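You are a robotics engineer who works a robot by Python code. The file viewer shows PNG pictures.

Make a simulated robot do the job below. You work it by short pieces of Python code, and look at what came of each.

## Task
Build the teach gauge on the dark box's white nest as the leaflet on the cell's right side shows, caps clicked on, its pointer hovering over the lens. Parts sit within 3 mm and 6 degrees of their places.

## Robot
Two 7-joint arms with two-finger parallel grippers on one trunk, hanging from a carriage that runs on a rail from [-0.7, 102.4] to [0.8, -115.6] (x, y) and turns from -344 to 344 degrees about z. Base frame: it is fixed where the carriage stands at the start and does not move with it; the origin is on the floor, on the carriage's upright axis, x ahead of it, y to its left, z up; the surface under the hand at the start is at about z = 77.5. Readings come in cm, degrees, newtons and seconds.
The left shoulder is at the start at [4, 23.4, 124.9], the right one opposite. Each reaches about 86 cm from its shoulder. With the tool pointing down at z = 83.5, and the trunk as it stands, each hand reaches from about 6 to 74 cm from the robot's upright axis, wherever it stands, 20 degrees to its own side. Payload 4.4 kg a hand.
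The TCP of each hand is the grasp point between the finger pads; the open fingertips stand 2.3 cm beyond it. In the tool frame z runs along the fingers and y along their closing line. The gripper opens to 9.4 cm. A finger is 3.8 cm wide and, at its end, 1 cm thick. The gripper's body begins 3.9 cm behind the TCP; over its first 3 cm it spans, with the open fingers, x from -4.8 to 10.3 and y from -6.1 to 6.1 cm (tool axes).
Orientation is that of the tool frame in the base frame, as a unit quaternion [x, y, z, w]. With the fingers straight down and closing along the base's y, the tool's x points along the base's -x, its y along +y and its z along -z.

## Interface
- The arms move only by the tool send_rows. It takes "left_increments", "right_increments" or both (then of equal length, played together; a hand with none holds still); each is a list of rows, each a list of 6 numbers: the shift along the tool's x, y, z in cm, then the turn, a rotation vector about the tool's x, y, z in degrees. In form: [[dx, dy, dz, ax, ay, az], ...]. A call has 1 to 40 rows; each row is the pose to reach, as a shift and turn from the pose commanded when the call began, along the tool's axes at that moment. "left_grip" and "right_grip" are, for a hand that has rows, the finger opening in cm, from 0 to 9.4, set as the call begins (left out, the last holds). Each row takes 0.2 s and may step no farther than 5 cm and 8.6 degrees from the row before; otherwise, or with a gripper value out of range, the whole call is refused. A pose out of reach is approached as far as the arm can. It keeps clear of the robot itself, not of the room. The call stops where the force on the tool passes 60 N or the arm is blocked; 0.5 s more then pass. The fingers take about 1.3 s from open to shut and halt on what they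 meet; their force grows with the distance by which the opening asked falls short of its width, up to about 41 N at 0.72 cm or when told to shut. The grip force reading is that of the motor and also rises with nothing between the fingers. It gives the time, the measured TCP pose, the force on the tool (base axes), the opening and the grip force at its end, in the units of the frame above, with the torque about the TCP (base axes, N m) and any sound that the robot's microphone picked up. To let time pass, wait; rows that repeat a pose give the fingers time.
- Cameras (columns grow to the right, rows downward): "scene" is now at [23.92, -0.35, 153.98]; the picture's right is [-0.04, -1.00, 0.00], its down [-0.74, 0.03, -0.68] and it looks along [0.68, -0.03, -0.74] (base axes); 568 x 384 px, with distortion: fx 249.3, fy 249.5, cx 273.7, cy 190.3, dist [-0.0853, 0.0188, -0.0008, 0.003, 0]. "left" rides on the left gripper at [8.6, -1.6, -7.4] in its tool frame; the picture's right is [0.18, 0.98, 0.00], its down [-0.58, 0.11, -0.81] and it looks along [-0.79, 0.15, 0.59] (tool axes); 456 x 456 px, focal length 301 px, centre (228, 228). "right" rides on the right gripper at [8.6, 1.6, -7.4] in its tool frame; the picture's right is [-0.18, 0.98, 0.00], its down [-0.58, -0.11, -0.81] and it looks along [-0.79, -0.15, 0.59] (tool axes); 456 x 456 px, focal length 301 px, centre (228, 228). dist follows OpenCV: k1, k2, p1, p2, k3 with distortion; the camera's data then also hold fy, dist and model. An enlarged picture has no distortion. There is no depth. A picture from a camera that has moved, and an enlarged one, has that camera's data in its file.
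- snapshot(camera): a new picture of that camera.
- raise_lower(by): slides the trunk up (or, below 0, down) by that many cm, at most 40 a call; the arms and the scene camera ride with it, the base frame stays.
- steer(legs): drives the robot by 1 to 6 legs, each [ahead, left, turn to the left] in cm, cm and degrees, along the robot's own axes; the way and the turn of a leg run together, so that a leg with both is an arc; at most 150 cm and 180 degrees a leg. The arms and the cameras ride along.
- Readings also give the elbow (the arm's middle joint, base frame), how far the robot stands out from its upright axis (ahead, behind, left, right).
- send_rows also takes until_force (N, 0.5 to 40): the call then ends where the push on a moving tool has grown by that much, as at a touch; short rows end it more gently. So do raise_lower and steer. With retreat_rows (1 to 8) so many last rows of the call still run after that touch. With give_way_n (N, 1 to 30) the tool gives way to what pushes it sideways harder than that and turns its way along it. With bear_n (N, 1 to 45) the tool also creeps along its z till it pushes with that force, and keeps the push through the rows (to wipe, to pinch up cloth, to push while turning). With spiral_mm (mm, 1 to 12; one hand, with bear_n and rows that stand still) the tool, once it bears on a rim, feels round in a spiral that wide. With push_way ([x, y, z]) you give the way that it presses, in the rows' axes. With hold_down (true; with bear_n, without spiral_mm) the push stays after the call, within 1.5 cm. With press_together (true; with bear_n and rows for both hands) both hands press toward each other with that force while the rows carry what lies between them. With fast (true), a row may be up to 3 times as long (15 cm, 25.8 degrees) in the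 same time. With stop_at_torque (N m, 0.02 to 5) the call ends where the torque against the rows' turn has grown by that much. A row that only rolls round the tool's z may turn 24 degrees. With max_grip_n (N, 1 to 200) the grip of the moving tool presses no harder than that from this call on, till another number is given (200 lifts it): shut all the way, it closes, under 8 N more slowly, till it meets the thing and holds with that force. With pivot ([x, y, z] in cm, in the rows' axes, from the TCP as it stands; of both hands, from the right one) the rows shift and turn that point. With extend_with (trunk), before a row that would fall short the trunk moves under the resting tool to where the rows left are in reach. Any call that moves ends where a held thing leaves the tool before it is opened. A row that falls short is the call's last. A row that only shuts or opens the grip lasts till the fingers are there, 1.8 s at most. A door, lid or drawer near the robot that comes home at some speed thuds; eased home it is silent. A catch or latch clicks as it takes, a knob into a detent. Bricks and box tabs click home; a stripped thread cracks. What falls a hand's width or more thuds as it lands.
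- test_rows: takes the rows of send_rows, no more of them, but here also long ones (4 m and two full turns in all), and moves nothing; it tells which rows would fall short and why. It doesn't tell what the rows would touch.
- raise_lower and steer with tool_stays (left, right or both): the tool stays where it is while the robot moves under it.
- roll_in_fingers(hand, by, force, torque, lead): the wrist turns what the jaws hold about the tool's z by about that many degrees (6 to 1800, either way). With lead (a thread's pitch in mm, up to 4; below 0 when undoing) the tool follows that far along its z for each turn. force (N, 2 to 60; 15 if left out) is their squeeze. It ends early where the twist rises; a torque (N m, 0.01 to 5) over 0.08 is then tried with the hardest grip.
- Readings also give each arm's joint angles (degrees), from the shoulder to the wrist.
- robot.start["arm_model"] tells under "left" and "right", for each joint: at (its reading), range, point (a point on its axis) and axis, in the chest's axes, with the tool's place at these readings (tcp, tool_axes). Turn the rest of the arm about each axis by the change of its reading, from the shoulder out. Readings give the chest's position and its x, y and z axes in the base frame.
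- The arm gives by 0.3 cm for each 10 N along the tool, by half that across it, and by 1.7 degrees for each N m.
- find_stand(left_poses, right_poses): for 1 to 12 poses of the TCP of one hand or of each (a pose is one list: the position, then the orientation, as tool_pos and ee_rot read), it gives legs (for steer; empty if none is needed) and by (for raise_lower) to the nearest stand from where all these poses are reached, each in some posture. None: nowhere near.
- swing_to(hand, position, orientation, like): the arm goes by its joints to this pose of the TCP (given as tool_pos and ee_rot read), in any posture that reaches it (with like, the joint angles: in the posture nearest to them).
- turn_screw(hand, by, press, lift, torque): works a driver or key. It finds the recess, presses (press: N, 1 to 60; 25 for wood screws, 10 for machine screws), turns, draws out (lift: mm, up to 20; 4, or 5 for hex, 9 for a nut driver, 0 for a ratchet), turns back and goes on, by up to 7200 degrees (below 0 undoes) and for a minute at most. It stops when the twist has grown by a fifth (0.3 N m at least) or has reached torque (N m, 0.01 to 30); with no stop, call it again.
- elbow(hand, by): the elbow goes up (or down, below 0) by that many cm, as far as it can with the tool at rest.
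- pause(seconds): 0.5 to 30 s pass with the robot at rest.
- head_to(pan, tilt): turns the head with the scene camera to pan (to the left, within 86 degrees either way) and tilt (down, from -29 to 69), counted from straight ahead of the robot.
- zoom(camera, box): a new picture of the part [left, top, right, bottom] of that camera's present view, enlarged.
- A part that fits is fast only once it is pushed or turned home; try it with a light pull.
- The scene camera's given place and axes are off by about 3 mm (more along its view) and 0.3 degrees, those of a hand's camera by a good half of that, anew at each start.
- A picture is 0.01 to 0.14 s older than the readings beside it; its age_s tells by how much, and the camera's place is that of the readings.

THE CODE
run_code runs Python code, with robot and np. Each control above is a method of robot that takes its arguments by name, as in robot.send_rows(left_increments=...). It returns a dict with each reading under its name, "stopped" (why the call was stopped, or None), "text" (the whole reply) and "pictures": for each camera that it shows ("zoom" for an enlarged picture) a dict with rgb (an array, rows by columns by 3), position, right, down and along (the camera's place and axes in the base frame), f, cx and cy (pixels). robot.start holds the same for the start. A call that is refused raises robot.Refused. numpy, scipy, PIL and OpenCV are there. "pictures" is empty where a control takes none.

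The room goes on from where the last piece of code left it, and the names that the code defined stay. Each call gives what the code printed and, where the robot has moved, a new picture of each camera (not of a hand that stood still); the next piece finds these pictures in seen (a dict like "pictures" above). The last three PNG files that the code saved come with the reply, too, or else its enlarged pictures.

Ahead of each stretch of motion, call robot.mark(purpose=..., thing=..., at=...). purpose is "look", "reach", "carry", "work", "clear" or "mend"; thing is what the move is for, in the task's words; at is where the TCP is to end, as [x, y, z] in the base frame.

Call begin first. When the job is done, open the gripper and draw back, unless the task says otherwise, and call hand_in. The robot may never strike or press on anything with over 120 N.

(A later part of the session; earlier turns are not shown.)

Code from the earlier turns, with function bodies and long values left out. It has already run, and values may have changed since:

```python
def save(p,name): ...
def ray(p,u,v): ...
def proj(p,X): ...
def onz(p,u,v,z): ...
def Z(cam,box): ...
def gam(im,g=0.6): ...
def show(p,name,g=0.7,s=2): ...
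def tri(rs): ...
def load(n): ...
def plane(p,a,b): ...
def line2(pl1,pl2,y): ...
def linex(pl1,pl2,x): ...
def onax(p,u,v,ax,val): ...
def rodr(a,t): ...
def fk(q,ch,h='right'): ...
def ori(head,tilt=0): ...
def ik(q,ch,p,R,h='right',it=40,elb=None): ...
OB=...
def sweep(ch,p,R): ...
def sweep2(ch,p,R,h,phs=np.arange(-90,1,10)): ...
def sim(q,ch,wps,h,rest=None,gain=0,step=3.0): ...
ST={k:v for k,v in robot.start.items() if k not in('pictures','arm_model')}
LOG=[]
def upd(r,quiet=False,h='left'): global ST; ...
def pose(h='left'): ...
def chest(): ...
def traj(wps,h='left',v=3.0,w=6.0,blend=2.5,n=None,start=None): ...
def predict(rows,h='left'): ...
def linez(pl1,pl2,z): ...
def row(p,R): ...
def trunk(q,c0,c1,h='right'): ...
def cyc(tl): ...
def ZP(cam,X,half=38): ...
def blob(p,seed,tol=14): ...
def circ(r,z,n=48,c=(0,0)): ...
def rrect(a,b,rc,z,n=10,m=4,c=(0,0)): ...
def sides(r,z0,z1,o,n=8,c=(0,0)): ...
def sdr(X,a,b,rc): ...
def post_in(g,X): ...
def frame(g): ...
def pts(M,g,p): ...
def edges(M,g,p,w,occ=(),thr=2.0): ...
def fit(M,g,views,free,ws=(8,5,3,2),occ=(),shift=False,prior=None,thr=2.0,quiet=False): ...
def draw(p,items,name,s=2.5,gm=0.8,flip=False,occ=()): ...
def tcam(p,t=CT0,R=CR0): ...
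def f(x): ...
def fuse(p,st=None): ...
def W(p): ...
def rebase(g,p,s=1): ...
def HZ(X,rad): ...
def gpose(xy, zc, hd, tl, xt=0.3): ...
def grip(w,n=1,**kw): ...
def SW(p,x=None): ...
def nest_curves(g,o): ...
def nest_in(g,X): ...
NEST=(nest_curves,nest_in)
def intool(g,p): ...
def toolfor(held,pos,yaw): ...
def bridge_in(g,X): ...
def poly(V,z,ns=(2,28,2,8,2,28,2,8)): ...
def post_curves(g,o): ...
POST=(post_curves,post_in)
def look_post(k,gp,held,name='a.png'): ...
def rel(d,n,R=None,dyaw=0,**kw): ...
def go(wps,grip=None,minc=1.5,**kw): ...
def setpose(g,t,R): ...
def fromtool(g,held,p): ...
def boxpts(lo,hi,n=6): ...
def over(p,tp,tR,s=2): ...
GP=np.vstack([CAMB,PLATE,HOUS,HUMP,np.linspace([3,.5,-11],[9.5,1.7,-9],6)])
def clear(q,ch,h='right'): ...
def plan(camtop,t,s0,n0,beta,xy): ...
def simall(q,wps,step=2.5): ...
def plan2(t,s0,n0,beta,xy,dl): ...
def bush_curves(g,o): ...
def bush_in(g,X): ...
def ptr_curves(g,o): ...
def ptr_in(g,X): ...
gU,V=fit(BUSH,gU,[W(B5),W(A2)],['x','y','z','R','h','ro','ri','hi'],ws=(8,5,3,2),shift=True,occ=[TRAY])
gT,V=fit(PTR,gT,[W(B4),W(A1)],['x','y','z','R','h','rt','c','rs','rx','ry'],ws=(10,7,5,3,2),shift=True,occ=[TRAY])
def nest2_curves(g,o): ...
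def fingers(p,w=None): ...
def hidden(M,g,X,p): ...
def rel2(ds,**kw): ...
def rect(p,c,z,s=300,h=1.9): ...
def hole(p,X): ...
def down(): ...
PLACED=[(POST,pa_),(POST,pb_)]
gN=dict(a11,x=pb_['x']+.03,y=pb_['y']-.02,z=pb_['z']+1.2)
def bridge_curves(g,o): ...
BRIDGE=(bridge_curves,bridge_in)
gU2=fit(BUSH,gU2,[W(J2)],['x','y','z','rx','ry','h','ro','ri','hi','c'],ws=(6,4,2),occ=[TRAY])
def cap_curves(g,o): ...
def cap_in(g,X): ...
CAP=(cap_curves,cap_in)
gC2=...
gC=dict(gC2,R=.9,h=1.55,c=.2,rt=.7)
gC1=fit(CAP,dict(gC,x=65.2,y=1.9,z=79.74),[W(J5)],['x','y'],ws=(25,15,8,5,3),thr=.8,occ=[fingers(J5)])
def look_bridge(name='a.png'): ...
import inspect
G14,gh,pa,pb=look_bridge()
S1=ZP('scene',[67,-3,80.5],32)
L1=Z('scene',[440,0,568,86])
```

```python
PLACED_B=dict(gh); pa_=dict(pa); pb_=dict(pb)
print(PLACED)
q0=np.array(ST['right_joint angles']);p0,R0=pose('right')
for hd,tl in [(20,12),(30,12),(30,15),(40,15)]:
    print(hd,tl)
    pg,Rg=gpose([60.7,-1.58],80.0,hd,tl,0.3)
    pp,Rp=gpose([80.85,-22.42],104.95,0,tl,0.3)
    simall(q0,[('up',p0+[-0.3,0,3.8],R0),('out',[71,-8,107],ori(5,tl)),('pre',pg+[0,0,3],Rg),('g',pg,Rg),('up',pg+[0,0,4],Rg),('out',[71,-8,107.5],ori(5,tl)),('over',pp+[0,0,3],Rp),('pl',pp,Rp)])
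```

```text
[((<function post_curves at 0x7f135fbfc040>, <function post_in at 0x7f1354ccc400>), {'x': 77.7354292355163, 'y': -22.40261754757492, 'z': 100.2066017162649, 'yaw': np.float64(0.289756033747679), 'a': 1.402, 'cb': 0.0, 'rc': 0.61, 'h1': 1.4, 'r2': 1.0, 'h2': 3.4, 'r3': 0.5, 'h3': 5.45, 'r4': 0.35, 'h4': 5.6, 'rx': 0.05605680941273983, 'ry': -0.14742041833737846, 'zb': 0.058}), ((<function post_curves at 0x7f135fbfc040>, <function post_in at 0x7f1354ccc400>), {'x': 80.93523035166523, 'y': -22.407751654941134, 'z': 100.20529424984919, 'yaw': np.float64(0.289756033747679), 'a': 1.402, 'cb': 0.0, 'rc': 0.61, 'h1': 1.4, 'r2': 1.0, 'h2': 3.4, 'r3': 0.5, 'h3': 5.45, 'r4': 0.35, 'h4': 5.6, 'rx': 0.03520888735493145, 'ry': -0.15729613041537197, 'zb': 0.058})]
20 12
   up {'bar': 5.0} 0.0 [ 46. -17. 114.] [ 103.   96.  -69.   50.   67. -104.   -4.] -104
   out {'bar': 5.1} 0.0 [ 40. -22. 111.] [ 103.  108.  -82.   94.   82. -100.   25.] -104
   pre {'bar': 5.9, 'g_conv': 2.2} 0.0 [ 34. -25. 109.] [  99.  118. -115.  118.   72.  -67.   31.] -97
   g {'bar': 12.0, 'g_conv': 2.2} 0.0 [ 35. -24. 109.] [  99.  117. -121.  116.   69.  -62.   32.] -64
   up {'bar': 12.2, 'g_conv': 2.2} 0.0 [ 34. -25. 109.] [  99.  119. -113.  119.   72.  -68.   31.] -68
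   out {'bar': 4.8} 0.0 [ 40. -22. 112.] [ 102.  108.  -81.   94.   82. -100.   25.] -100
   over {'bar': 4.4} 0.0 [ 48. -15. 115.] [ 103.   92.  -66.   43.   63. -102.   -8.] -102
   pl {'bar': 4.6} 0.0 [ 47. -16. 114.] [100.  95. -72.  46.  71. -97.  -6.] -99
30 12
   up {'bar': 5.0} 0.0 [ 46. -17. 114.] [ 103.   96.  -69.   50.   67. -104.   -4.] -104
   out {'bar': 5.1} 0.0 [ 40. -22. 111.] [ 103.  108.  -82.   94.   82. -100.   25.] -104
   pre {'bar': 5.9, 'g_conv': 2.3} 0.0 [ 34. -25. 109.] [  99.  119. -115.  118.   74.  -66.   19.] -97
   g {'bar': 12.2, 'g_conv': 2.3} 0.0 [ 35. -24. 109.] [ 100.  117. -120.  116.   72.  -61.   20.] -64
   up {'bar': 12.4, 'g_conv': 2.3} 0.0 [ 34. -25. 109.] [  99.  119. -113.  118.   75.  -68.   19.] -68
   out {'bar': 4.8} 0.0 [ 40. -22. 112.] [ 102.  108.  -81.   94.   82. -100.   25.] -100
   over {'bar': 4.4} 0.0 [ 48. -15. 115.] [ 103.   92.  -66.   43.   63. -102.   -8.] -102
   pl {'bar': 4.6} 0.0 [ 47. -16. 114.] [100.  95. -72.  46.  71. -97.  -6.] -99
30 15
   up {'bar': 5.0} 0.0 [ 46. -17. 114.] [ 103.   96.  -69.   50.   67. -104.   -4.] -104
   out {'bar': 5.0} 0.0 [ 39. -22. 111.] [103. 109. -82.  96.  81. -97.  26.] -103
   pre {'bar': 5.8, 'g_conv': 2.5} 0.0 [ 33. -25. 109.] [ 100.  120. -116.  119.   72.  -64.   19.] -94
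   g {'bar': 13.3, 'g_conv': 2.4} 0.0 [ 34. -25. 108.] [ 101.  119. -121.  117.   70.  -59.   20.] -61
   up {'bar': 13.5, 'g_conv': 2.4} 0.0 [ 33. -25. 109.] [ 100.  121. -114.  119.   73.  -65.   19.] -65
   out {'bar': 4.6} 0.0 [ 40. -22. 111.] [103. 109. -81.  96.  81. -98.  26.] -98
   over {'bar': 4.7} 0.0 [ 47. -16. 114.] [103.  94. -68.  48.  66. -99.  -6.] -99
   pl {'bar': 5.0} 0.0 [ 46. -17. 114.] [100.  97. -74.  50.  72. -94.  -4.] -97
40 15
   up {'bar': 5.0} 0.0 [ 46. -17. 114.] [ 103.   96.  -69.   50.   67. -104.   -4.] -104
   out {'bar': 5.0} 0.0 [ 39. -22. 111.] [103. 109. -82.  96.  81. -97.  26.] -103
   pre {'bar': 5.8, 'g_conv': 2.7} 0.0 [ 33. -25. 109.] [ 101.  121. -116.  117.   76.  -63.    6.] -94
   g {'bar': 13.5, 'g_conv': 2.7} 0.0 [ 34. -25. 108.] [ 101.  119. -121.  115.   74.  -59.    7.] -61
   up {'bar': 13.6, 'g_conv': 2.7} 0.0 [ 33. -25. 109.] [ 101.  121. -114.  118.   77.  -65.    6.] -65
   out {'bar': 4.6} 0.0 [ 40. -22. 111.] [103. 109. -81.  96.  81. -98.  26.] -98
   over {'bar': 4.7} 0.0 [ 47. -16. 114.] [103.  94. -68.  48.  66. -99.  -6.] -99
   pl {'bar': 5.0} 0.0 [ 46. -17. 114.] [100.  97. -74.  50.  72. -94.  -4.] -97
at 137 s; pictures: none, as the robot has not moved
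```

```python
robot.mark(purpose='clear',thing='blue bridge',at=(p0+[-0.3,0,4]).tolist())
grip(4.6)
pg,Rg=gpose([60.7,-1.58],80.0,30,12,0.3)
robot.mark(purpose='reach',thing='black cap',at=pg.tolist())
go([(p0+[-0.1,0,5.6],R0),([74,-13,111],ori(2,11)),([68,-6,103],ori(10,12)),(pg+[0.3,-1,9],Rg),(pg+[0,0,2.4],Rg)],grip=4.2,blend=1.5)
C1=HZ([60.7,-1.58,80.5],2.5)
gc=fit(CAP,gC2,[W(C1)],['x','y'],ws=(25,16,9,5,3,2),occ=[fingers(C1)])
draw(W(C1),[(CAP,gc)],'a.png',occ=[fingers(C1)],s=2)
```

```text
t=138.0 right p=[ 79.17 -22.42 106.29] hd=-0.2 tilt=9.9 roll=0.0 F=[0.0, -0.1, -0.3] M=[0.02, 0.0, 0.02] w=4.57 g=0.1 elb=[45.16, -17.57, 113.44] q=[101.2, 97.8, -76.9, 50.4, 73.6, -97.7, -3.3] stop=None
    ['left_mean force: [-0.33, -0.12, 0.22]', 'right_mean force: [-0.2, -0.05, 0.92]', "right joints allow a turn about the tool's z of: [170.0, -160.0]", 'stops so far: 1']
pred right [ 35.34 -24.34 112.38] [  88.3  116.1 -110.3  117.2   75.7  -59.    21. ] ('g_conv', 2.3) 0.0
t=142.8 right p=[60.5  -1.66 85.09] hd=30.2 tilt=11.9 roll=0.0 F=[0.5, 0.3, 0.6] M=[0.02, 0.02, 0.02] w=4.15 g=0.1 elb=[33.35, -24.37, 106.43] q=[107.2, 120.7, -119.4, 117.3, 72.0, -70.0, 17.1] stop=None
    ["right joints allow a turn about the tool's z of: [180.0, -190.0]", 'stops so far: 1']
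{'x': 60.854, 'y': -1.558} rms 0.33 n 131
at 143 s; pictures: scene, right, a.png
```

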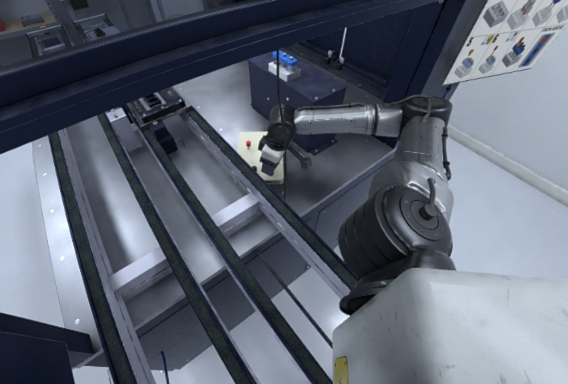

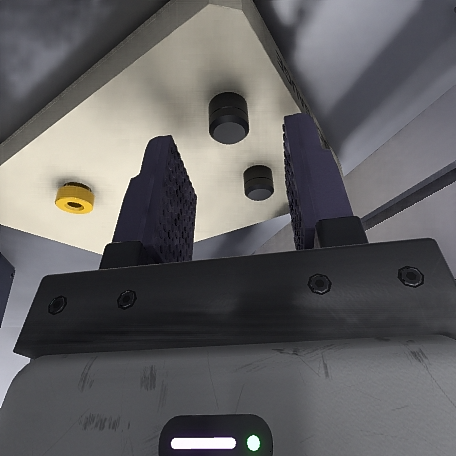

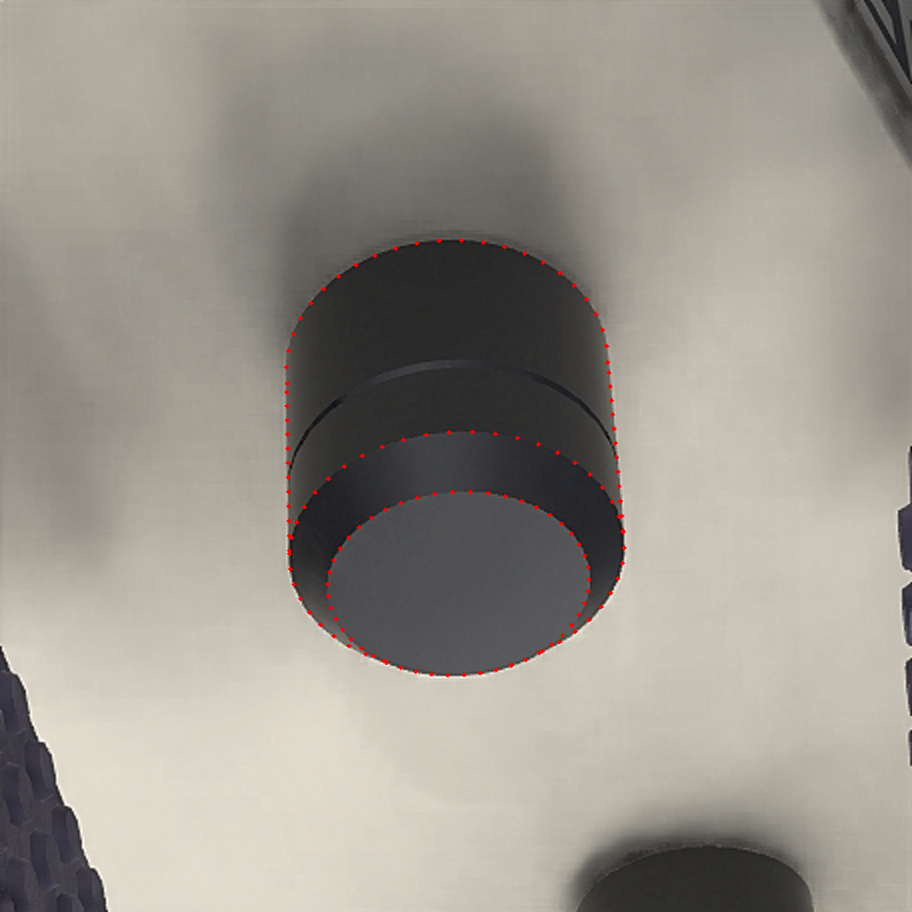

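```python
gc=fit(CAP,gc,[W(C1)],['x','y','z'],ws=(3,2),occ=[fingers(C1)])
print(C1['tp'],intool(gc,C1)[0])
C1b=HZ([65.15,2.05,80.5],2.5)
gc1=fit(CAP,dict(gC2,x=65.15,y=2.05,z=gc['z']),[W(C1b)],['x','y'],ws=(25,16,9,5,3,2),occ=[fingers(C1b),(CAP,gc)])
U1=HZ([70.2,-8.8,80.5],2.5);show(U1,'b.png',0.8,2)
S2=ZP('scene',[80.9,-22.4,103],32);show(S2,'a.png',0.8,2)
pfull=fuse(robot.snapshot(camera='right')['pictures']['right']);show(pfull,'c.png',0.7,2)
```

```text
{'x': 60.819, 'y': -1.573, 'z': 79.739} rms 0.22 n 132 
[60.39 -1.68 85.11] [ 0.7  -0.12  5.35]
{'x': 65.26, 'y': 2.011} rms 0.27 n 124
at 143 s; pictures: b.png, a.png, c.png
```

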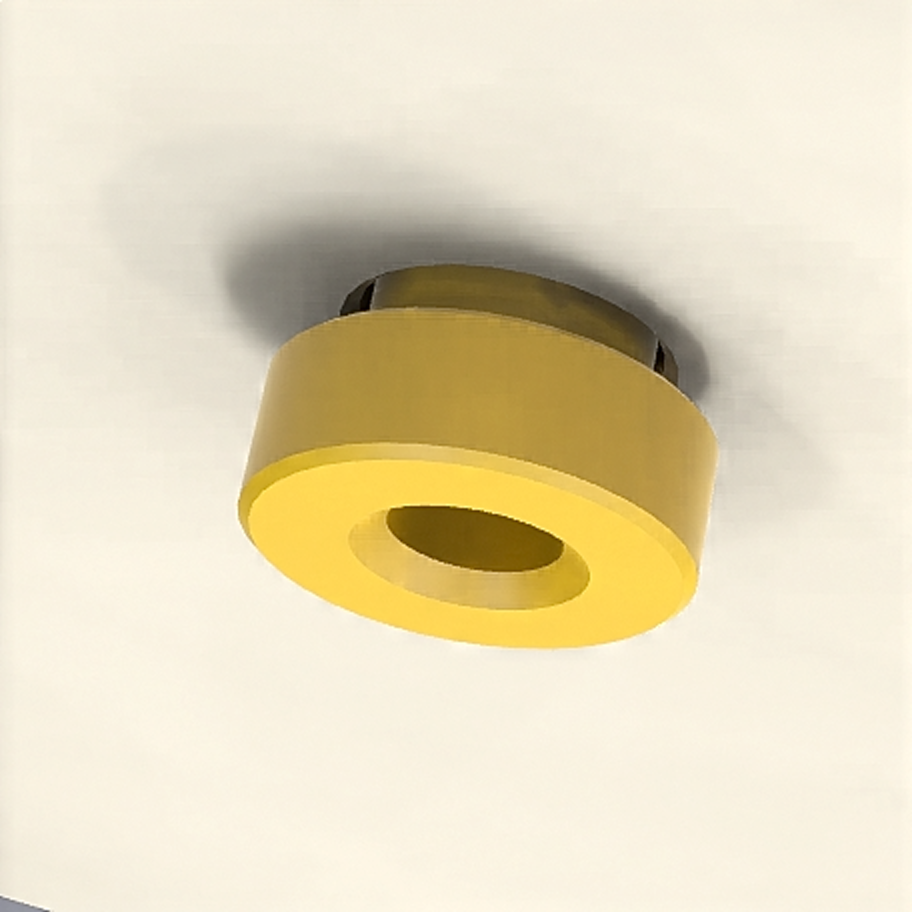

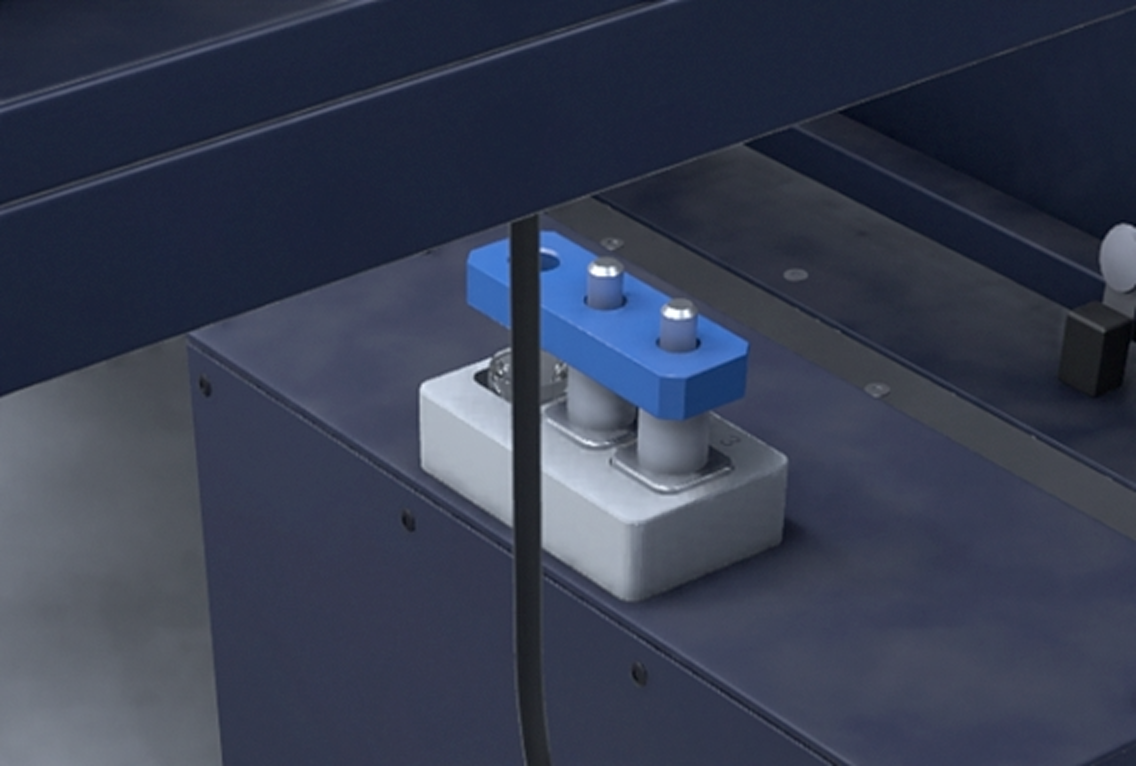

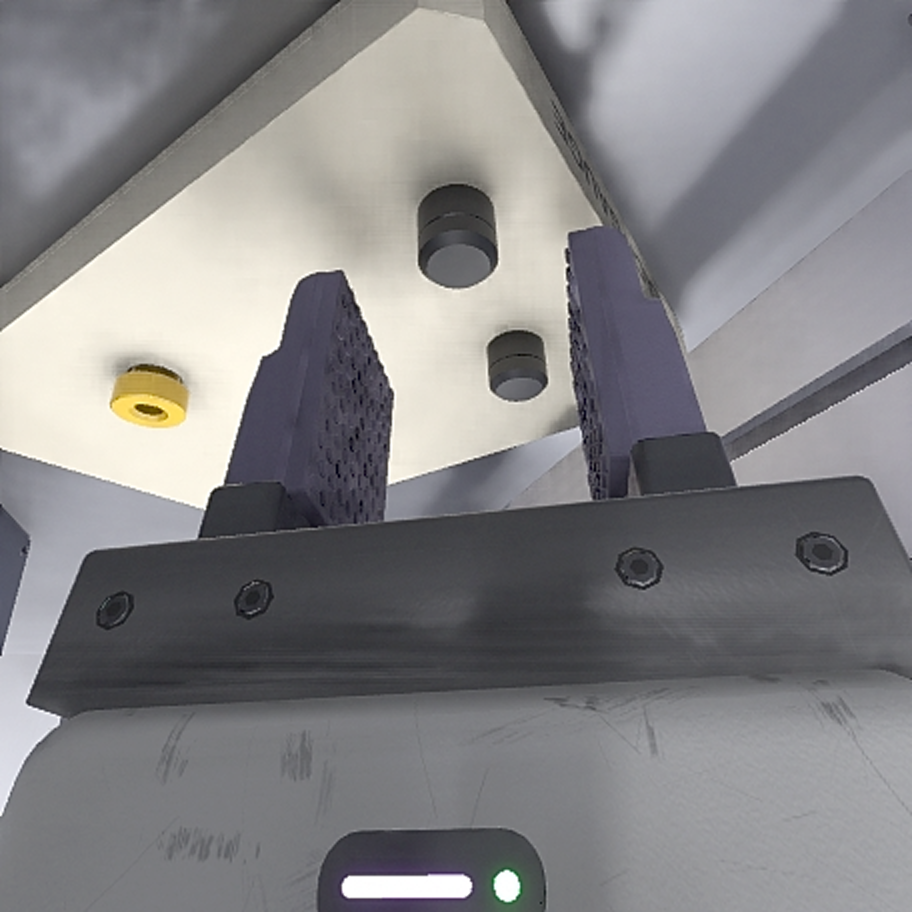

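```python
pg,Rg=gpose([gc['x'],gc['y']],gc['z']+0.22,30,12,0.3)
robot.mark(purpose='reach',thing='black cap',at=pg.tolist())
go([(pg,Rg)],grip=2.8,start=(C1['tp'],C1['tR']),n=6,until_force=6)
C2=HZ([60.8,-1.58,80.5],3)
gc=fit(CAP,gc,[W(C2)],['x','y','z'],ws=(16,9,5,3,2),occ=[fingers(C2)])
print(intool(gc,C2)[0],'corner over tray',(C2['tp']+C2['tR']@[1.9,0,2.3])[2]-gc['z'])
draw(W(C2),[(CAP,gc)],'a.png',occ=[fingers(C2)],s=2)
```

```text
pred right [ 34.04 -24.26 106.44] [ 108.   119.2 -124.3  115.2   70.2  -65.8   18. ] ('g_conv', 2.2) 0.0
t=144.4 right p=[60.76 -1.67 82.52] hd=30.2 tilt=11.9 roll=0.0 F=[-0.2, 0.4, -0.5] M=[0.03, -0.01, -0.01] w=2.8 g=0.2 elb=[33.96, -24.17, 106.79] q=[107.0, 119.2, -123.8, 115.0, 70.6, -65.4, 17.6] stop=None
    ["right joints allow a turn about the tool's z of: [180.0, -190.0]", 'stops so far: 1']
{'x': 60.786, 'y': -1.604, 'z': 79.713} rms 0.22 n 126 
[0.37 0.05 2.79] corner over tray 0.16524188148942187
at 144 s; pictures: scene, right, a.png
```

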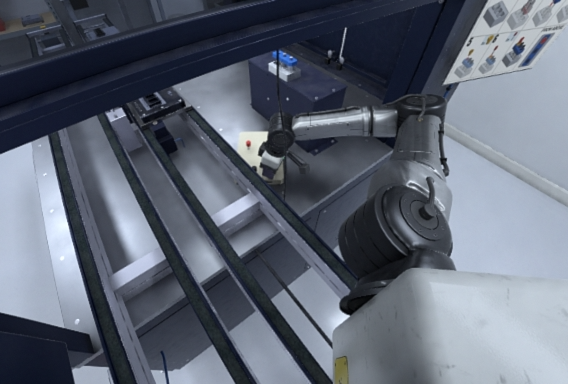

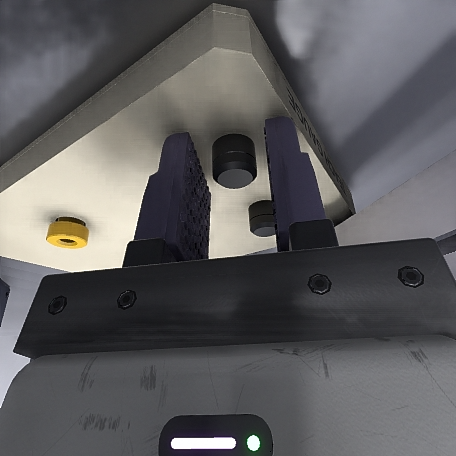

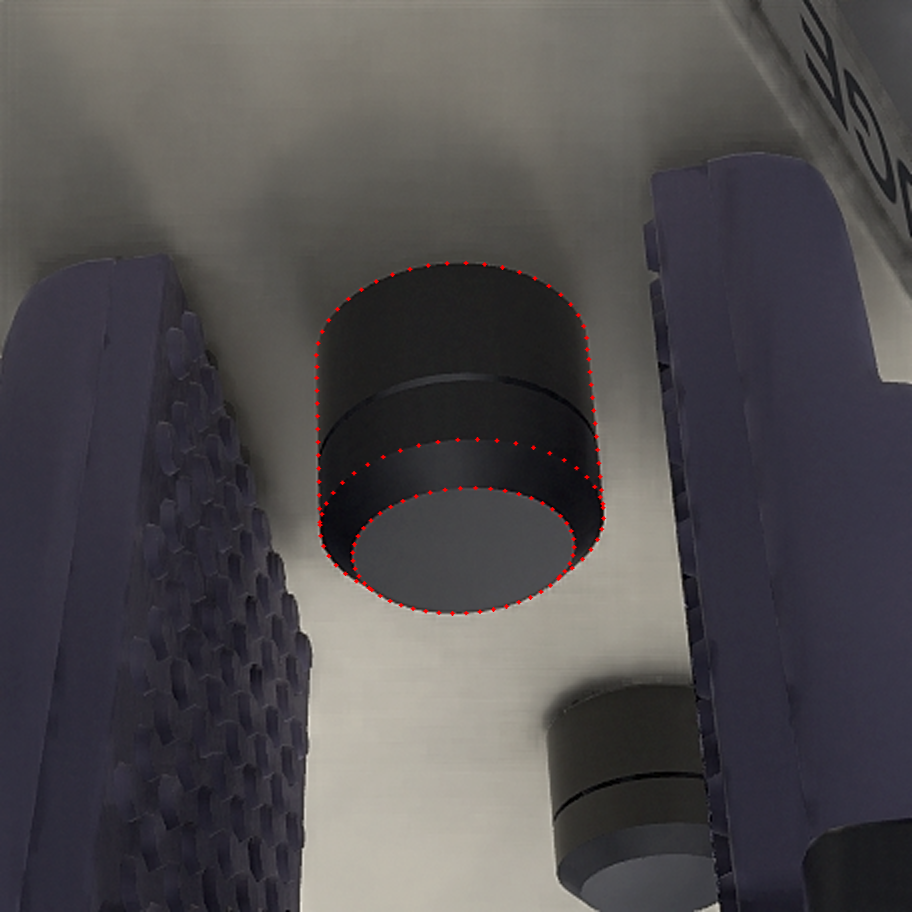

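```python
grip(0,max_grip_n=30)
C3=HZ([60.8,-1.58,80.5],3)
gc3=fit(CAP,gc,[W(C3)],['x','y','z','rx','ry'],ws=(9,5,3,2),occ=[fingers(C3)])
print(intool(gc3,C3)[0])
draw(W(C3),[(CAP,gc3)],'a.png',occ=[fingers(C3)],s=2)
```

```text
t=145.8 right p=[60.76 -1.7  82.52] hd=29.9 tilt=12.3 roll=0.2 F=[-0.1, 0.3, 0.2] M=[0.0, -0.02, 0.01] w=1.71 g=24.3 elb=[33.86, -24.13, 106.44] q=[107.0, 119.5, -123.8, 115.2, 70.5, -65.0, 17.8] stop=None
    ['left_mean force: [-0.18, 0.04, -0.06]', 'right_mean force: [-0.02, -0.19, -0.05]', "right joints allow a turn about the tool's z of: [180.0, -190.0]", 'stops so far: 1']
{'x': 60.847, 'y': -1.606, 'z': 79.733, 'rx': 0.09, 'ry': 0.03} rms 0.22 n 75 
[ 0.38 -0.01  2.79]
at 146 s; pictures: scene, right, a.png
```

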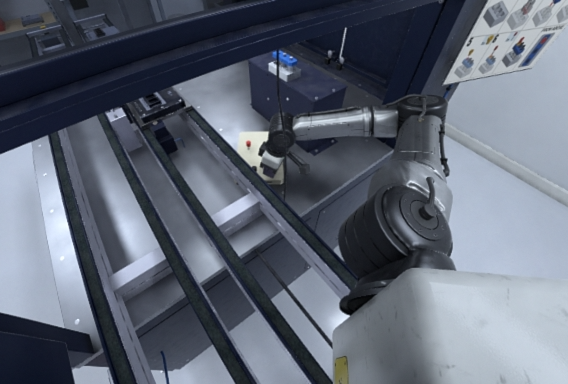

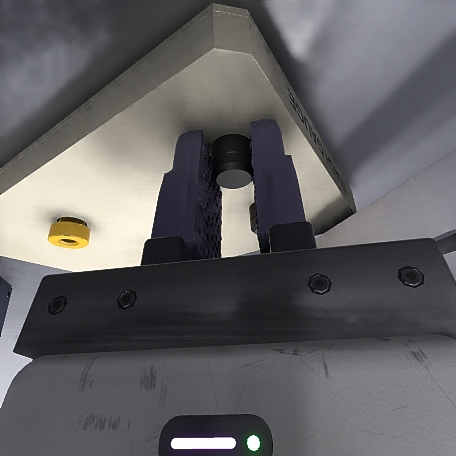

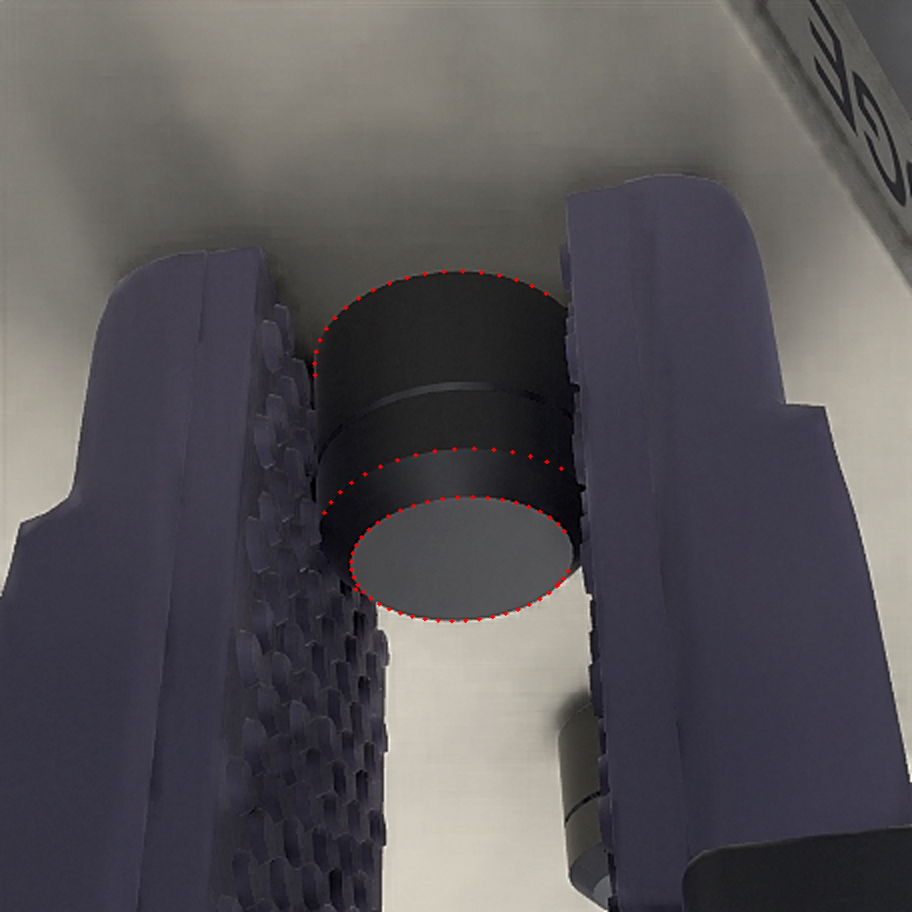

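```python
held=intool(dict(gc3,rx=0,ry=0,yaw=30),C3)
pp,Rp=toolfor(held,[80.87,-22.42,106.5],0);print(pp)
p0,R0=pose('right')
robot.mark(purpose='carry',thing='black cap',at=(pp-[0,0,1.8]).tolist())
go([(p0+[0,-.3,7],R0),([67,-6,102],ori(12,12)),([75.5,-14.5,110.8],ori(2,12)),(pp+[0,0,1.5],Rp),(pp,Rp)],blend=1.5,start=(C3['tp'],C3['tR']))
def look_cap(k,g0,name='a.png'):
    # k: 0 middle pin, -1 near pin
    global PLACED_B
    G=HZ([79.5+(1 if k==0 else -.8),-22.4,105.3],4.2);fg=fingers(G)
    g=fit(CAP,fromtool(g0,held,G),[W(G)],['x','y','z','rx','ry'],ws=(7,5,3,2),occ=[fg],thr=1.2)
    b=PLACED_B
    for ws in [(22,15,9),(5,3,2)]:
        t,R=frame(b);ps=[dict(pa_,x=(t+R@[d,0,0])[0],y=(t+R@[d,0,0])[1],z=b['z']-3.385) for d in (-3.24,-.035)]
        b=fit(BRIDGE,b,[W(G)],['x','y','z','yaw'],ws=ws,occ=[fg,(CAP,g)]+[(POST,p) for p in ps]+CAPS,quiet=ws[0]>9)
    PLACED_B=b
    pn=fit(POST,ps[1+k],[W(G)],['x','y'],ws=(5,3,2),occ=[fg,(CAP,g),(BRIDGE,b),(NEST,gN),(POST,ps[-k*1])]+CAPS,thr=1.2,prior=dict(x=.05,y=.05))
    print('cap-pintop',(frame(g)[0]-frame(pn)[0]-[0,0,5.6]).round(3).tolist(),'cap-holetop',(frame(g)[0]-frame(b)[0]-frame(b)[1]@[3.25*k,0,1.2]).round(3).tolist(),'in tool',intool(g,G)[0])
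    draw(W(G),[(CAP,g),(BRIDGE,b),(POST,pn)],name,occ=[fg,(NEST,gN)]+[(POST,ps[-k])]+CAPS);return G,g,pn
CAPS=[]
C4,g4,pn=look_cap(0,gc3)
```

```text
[ 80.65 -22.42 109.3 ]
pred right [ 47.22 -15.67 114.18] [106.6  93.2 -73.1  44.6  66.  -99.9  -6.8] ('g_conv', 2.3) 0.0
t=150.3 right p=[ 80.76 -22.35 109.37] hd=-0.0 tilt=12.3 roll=-0.1 F=[-1.0, 0.5, -0.5] M=[-0.02, 0.01, 0.0] w=1.71 g=24.1 elb=[47.16, -15.75, 113.98] q=[106.6, 93.2, -72.9, 44.5, 65.6, -99.9, -7.2] stop=None
    ["right joints allow a turn about the tool's z of: [180.0, -160.0]", 'stops so far: 1']
{'x': 80.954, 'y': -22.358, 'z': 106.616, 'rx': -0.225, 'ry': -0.045} rms 0.26 n 76 
{'x': 80.797, 'y': -22.502, 'z': 103.588, 'yaw': -0.276} rms 0.50 n 126 
{'x': 80.819, 'y': -22.516} rms 0.43 n 85 
cap-pintop [0.135, 0.157, 0.823] cap-holetop [0.16, 0.144, 1.828] in tool [ 0.37 -0.01  2.79]
at 150 s; pictures: scene, right, a.png
```

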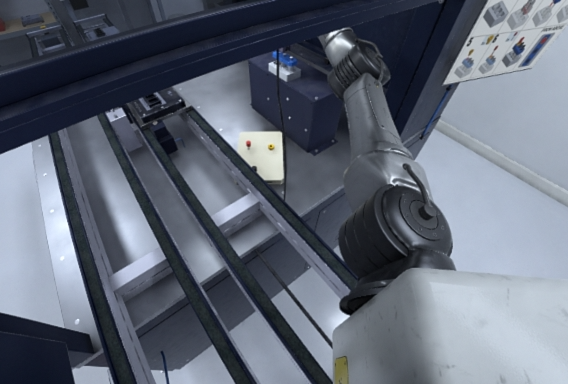

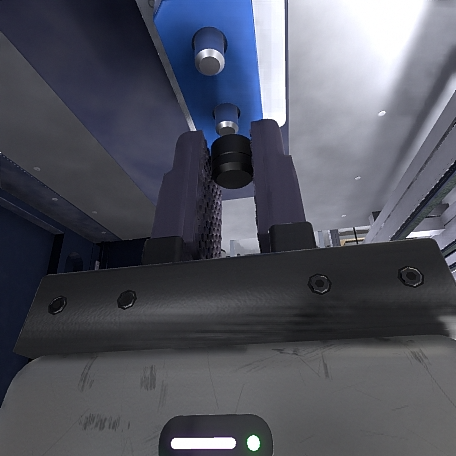

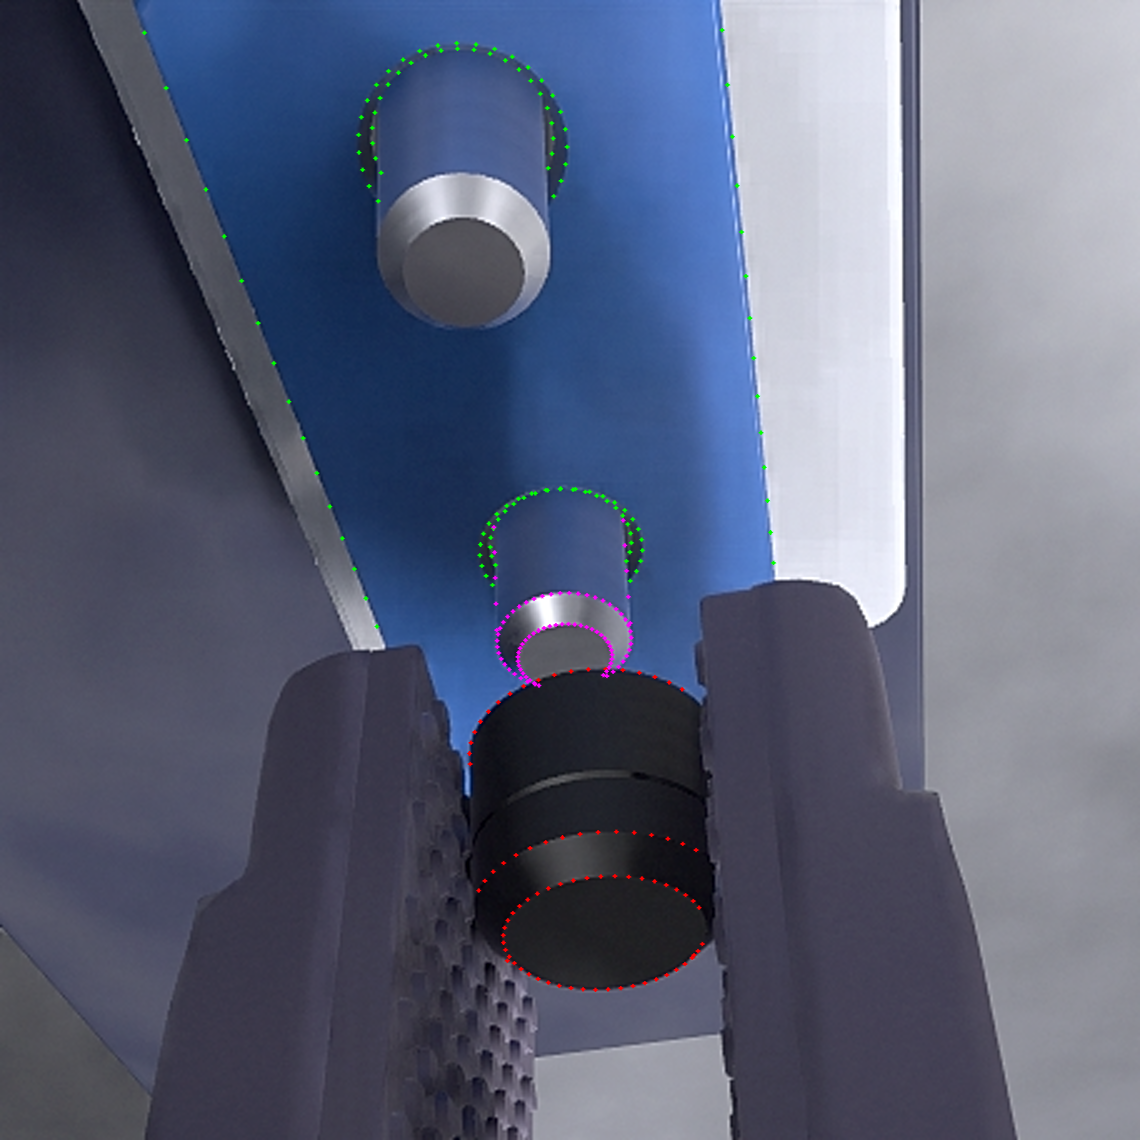

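```python
r=rel([-.14,-.155,-2.0],10,until_force=4)
C5,g5,pn=look_cap(0,gc3)
```

```text
t=153.1 right p=[ 80.64 -22.38 107.54] hd=-0.0 tilt=12.3 roll=-0.1 F=[1.0, -0.3, 0.4] M=[0.0, -0.01, -0.01] w=1.71 g=24.1 elb=[46.44, -16.35, 113.86] q=[104.5, 94.8, -75.9, 46.0, 69.7, -97.0, -6.0] stop=stopped in row 10 (right hand): the force on the tool changed by as much as was asked; the commanded pose now lies on the row's line, as far along as the tool got
    ["right joints allow a turn about the tool's z of: [170.0, -160.0]", 'heard: snap', 'stops so far: 1', "stopped in row 10 (right hand): the force on the tool changed by as much as was asked; the commanded pose now lies on the row's line, as far along as the tool got"]
{'x': 80.898, 'y': -22.474, 'z': 104.769, 'rx': -0.327, 'ry': 0.059} rms 0.30 n 73 
{'x': 80.829, 'y': -22.459, 'z': 103.518, 'yaw': -0.011} rms 0.43 n 96 
{'x': 80.79, 'y': -22.411} rms 0.00 n 2 
cap-pintop [0.108, -0.062, -0.966] cap-holetop [0.072, -0.014, 0.051] in tool [ 0.37 -0.01  2.78]
at 153 s; pictures: scene, right, a.png
```

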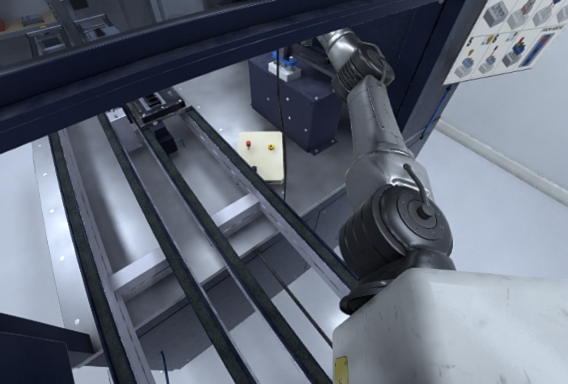

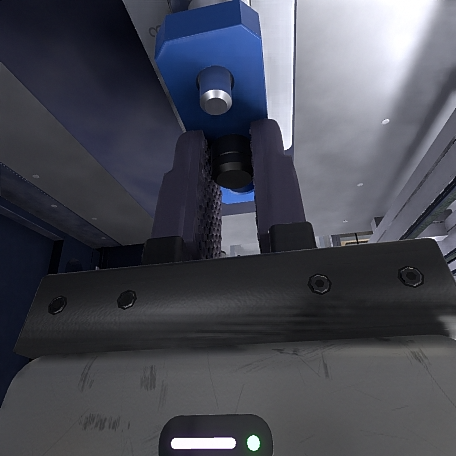

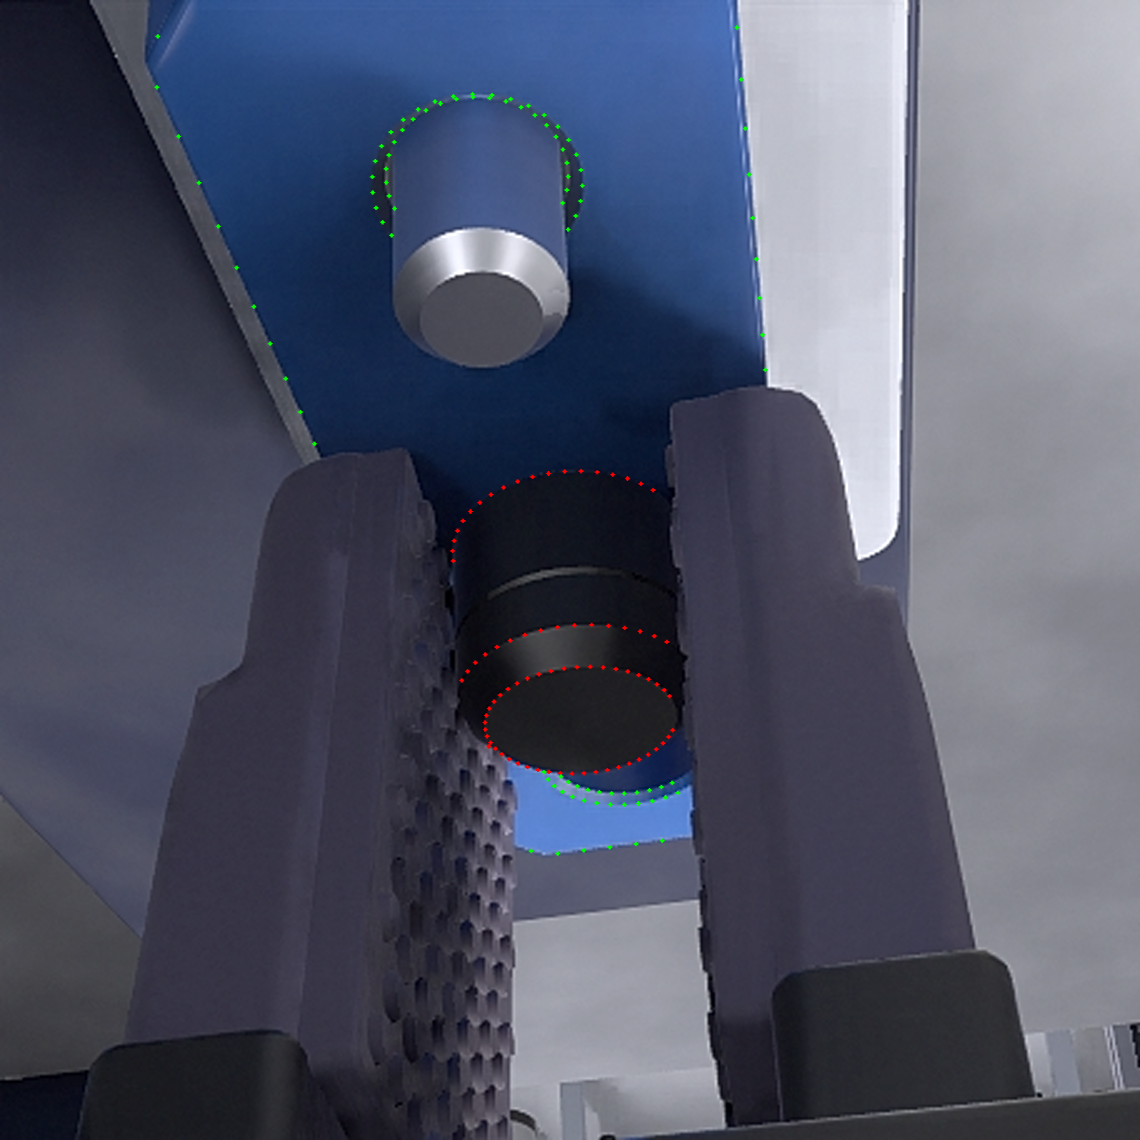

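```python
p0,R0=pose('right')
robot.mark(purpose='work',thing='black cap',at=(p0+[0,0,.25]).tolist())
r=rel2([[0,0,.09],[0,0,.18],[0,0,.27]],until_force=4)
C6,g6,pn=look_cap(0,gc3)
```

```text
t=154.1 right p=[ 80.63 -22.29 107.76] hd=-0.0 tilt=12.3 roll=-0.1 F=[-0.4, 0.8, -0.8] M=[0.0, -0.02, 0.05] w=1.71 g=24.7 elb=[46.44, -16.35, 113.86] q=[104.6, 94.8, -75.5, 46.2, 69.4, -97.4, -5.9] stop=None
    ["right joints allow a turn about the tool's z of: [170.0, -160.0]", 'stops so far: 1']
{'x': 80.84, 'y': -22.372, 'z': 104.979, 'rx': -0.464, 'ry': 0.1} rms 0.28 n 72 
{'x': 80.75, 'y': -22.353, 'z': 103.744, 'yaw': 0.028} rms 0.41 n 96 
{'x': 80.688, 'y': -22.29} rms 0.00 n 2 
cap-pintop [0.152, -0.082, -1.013] cap-holetop [0.093, -0.019, 0.035] in tool [ 0.36 -0.02  2.8 ]
at 154 s; pictures: scene, a.png
```

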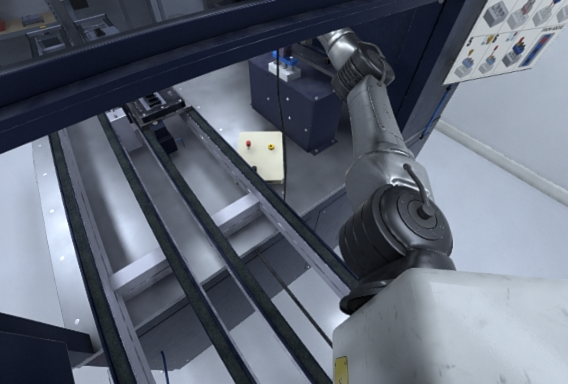

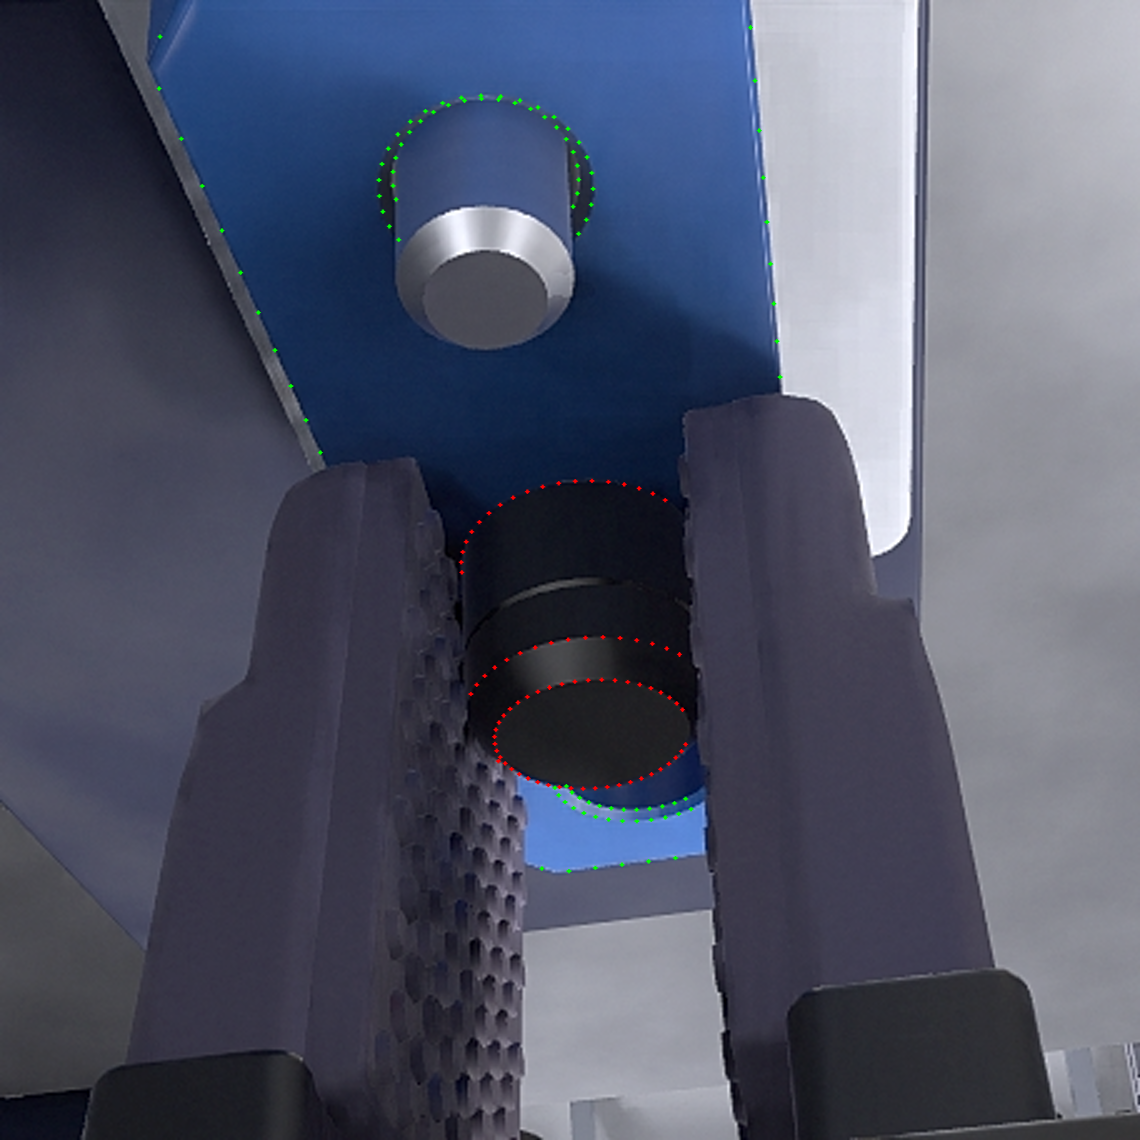

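```python
robot.mark(purpose='work',thing='black cap',at=p0.tolist())
r=rel2([[0,0,-.12*i] for i in range(1,6)],until_force=6)
C7,g7,pn=look_cap(0,gc3)
for z in np.unique(GP[:,2].round(1)):
    m=np.abs(GP[:,2]-z)<.06;print(z,GP[m].min(0)[:2],GP[m].max(0)[:2],m.sum(), np.abs(GP[m][GP[m][:,0]<-3][:,1]).max() if (GP[m][:,0]<-3).any() else '')
for tl in (12,15,18,20,24):
    o=[]
    for hd in (30,40,50,60,70,80,90):
        pg,Rg=gpose([gc1['x'],gc1['y']],79.9,hd,tl,0.3);G=GP@Rg.T+pg;lo,hi=OB['conv'];d=np.linalg.norm(np.maximum(np.maximum(np.array(lo)-G,G-hi),0),axis=1);o.append((hd,round(d.min(),1),GP[d.argmin()].round(1).tolist()))
    print(tl,o)
```

```text
t=155.8 right p=[ 80.74 -22.41 107.48] hd=-0.0 tilt=12.3 roll=-0.1 F=[-0.3, -0.2, 0.8] M=[0.02, -0.01, -0.02] w=1.71 g=23.7 elb=[46.64, -16.59, 113.46] q=[104.2, 95.0, -75.8, 46.3, 69.9, -97.0, -5.8] stop=stopped in row 5 (right hand): the force on the tool changed by as much as was asked; the commanded pose now lies on the row's line, as far along as the tool got
    ["right joints allow a turn about the tool's z of: [170.0, -160.0]", 'stops so far: 1', "stopped in row 5 (right hand): the force on the tool changed by as much as was asked; the commanded pose now lies on the row's line, as far along as the tool got"]
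{'x': 80.913, 'y': -22.474, 'z': 104.61, 'rx': -0.502, 'ry': 0.146} rms 0.29 n 74 
{'x': 80.835, 'y': -22.447, 'z': 103.36, 'yaw': 0.275} rms 0.49 n 95 
{'x': 80.79, 'y': -22.386} rms 0.00 n 2 
cap-pintop [0.122, -0.087, -0.98] cap-holetop [0.081, -0.026, 0.05] in tool [ 0.35 -0.02  2.81]
-11.0 [3.  0.5] [3.  0.5] 1 
-10.6 [4.3  0.74] [4.3  0.74] 1 
-10.2 [5.6  0.98] [5.6  0.98] 1 
-10.0 [9.72 0.62] [10.18  3.08] 10 
-9.8 [6.9  1.22] [6.9  1.22] 1 
-9.7 [9.33 0.55] [9.79 3.  ] 2 
-9.6 [10.01  0.68] [10.47  3.13] 2 
-9.4 [8.2  0.47] [9.39 2.93] 3 
-9.2 [10.3   0.73] [10.77  3.19] 2 
-9.1 [8.53 0.4 ] [9.   2.86] 2 
-9.0 [-2.8 -4.6] [9.5 4.6] 29 
-8.8 [8.14 0.32] [11.06  3.24] 4 
-8.5 [7.74 0.25] [8.2  2.71] 10 
-8.4 [-2.8 -4.6] [11.35  4.6 ] 6 
-8.1 [8.03 0.3 ] [8.49 2.76] 2 
-8.0 [-4.8 -2.3] [11.64  3.35] 38 2.3
-7.8 [-2.8 -4.6] [2.8 4.6] 4 
-7.7 [8.32 0.36] [11.24  3.28] 4 
-7.4 [10.38  0.75] [10.85  3.2 ] 2 
-7.3 [8.61 0.41] [10.85  3.2 ] 4 
-7.2 [-4.8 -4.6] [2.8 4.6] 8 2.3
-7.1 [9.99 0.67] [10.45  3.13] 2 
-6.9 [8.9  0.47] [9.37 2.93] 2 
-6.8 [9.59 0.6 ] [10.05  3.05] 2 
-6.6 [-2.8 -4.6] [2.8 4.6] 4 
-6.5 [9.2  0.52] [9.66 2.98] 10 
-6.4 [-4.8 -2.3] [-2.7  2.3] 4 2.3
-6.0 [-2.8 -4.6] [2.8 4.6] 56 
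-5.6 [-4.8 -4.6] [2.7 4.6] 8 2.3
-5.5 [-4.8 -2.3] [-2.7  2.3] 4 2.3
-5.2 [-2.7 -4.6] [2.7 4.6] 4 
-4.7 [-4.8 -4.6] [2.7 4.6] 8 2.3
-4.3 [-2.7 -4.6] [2.7 4.6] 4 
-3.9 [-4.8 -4.6] [2.7 4.6] 56 2.3
12 [(30, np.float64(0.0), [-2.7, 4.6, -6.0]), (40, np.float64(0.0), [-2.7, 4.6, -6.0]), (50, np.float64(0.0), [-2.7, 4.6, -6.0]), (60, np.float64(0.0), [-2.7, 4.6, -3.9]), (70, np.float64(0.0), [-4.8, 2.3, -3.9]), (80, np.float64(0.0), [-4.8, 2.3, -3.9]), (90, np.float64(0.0), [-4.8, -2.3, -3.9])]
15 [(30, np.float64(0.0), [-2.7, 4.6, -6.0]), (40, np.float64(0.0), [-2.7, 4.6, -6.0]), (50, np.float64(0.0), [-2.7, 4.6, -6.0]), (60, np.float64(0.0), [-4.8, 2.3, -3.9]), (70, np.float64(0.0), [-4.8, 2.3, -3.9]), (80, np.float64(0.0), [-4.8, 2.3, -3.9]), (90, np.float64(0.2), [-4.8, 2.3, -3.9])]
18 [(30, np.float64(0.0), [-2.7, 4.6, -6.0]), (40, np.float64(0.0), [-2.7, 4.6, -6.0]), (50, np.float64(0.0), [-2.7, 4.6, -3.9]), (60, np.float64(0.0), [-4.8, 2.3, -3.9]), (70, np.float64(0.0), [-4.8, 2.3, -3.9]), (80, np.float64(0.2), [-4.8, 2.3, -3.9]), (90, np.float64(0.6), [-4.8, 2.3, -3.9])]
20 [(30, np.float64(0.0), [-2.7, 4.6, -6.0]), (40, np.float64(0.0), [-2.7, 4.6, -6.0]), (50, np.float64(0.0), [-2.7, 4.6, -3.9]), (60, np.float64(0.0), [-4.8, 2.3, -3.9]), (70, np.float64(0.2), [-4.8, 2.3, -3.9]), (80, np.float64(0.5), [-4.8, 2.3, -3.9]), (90, np.float64(0.8), [-4.8, 2.3, -3.9])]
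24 [(30, np.float64(0.0), [-2.7, 4.6, -6.0]), (40, np.float64(0.0), [-2.7, 4.6, -3.9]), (50, np.float64(0.4), [-2.7, 4.6, -3.9]), (60, np.float64(0.5), [-4.8, 2.3, -3.9]), (70, np.float64(0.7), [-4.8, 2.3, -3.9]), (80, np.float64(1.0), [-4.8, 2.3, -3.9]), (90, np.float64(1.4), [-4.8, 2.3, -3.9])]
at 156 s; pictures: scene, a.png
```

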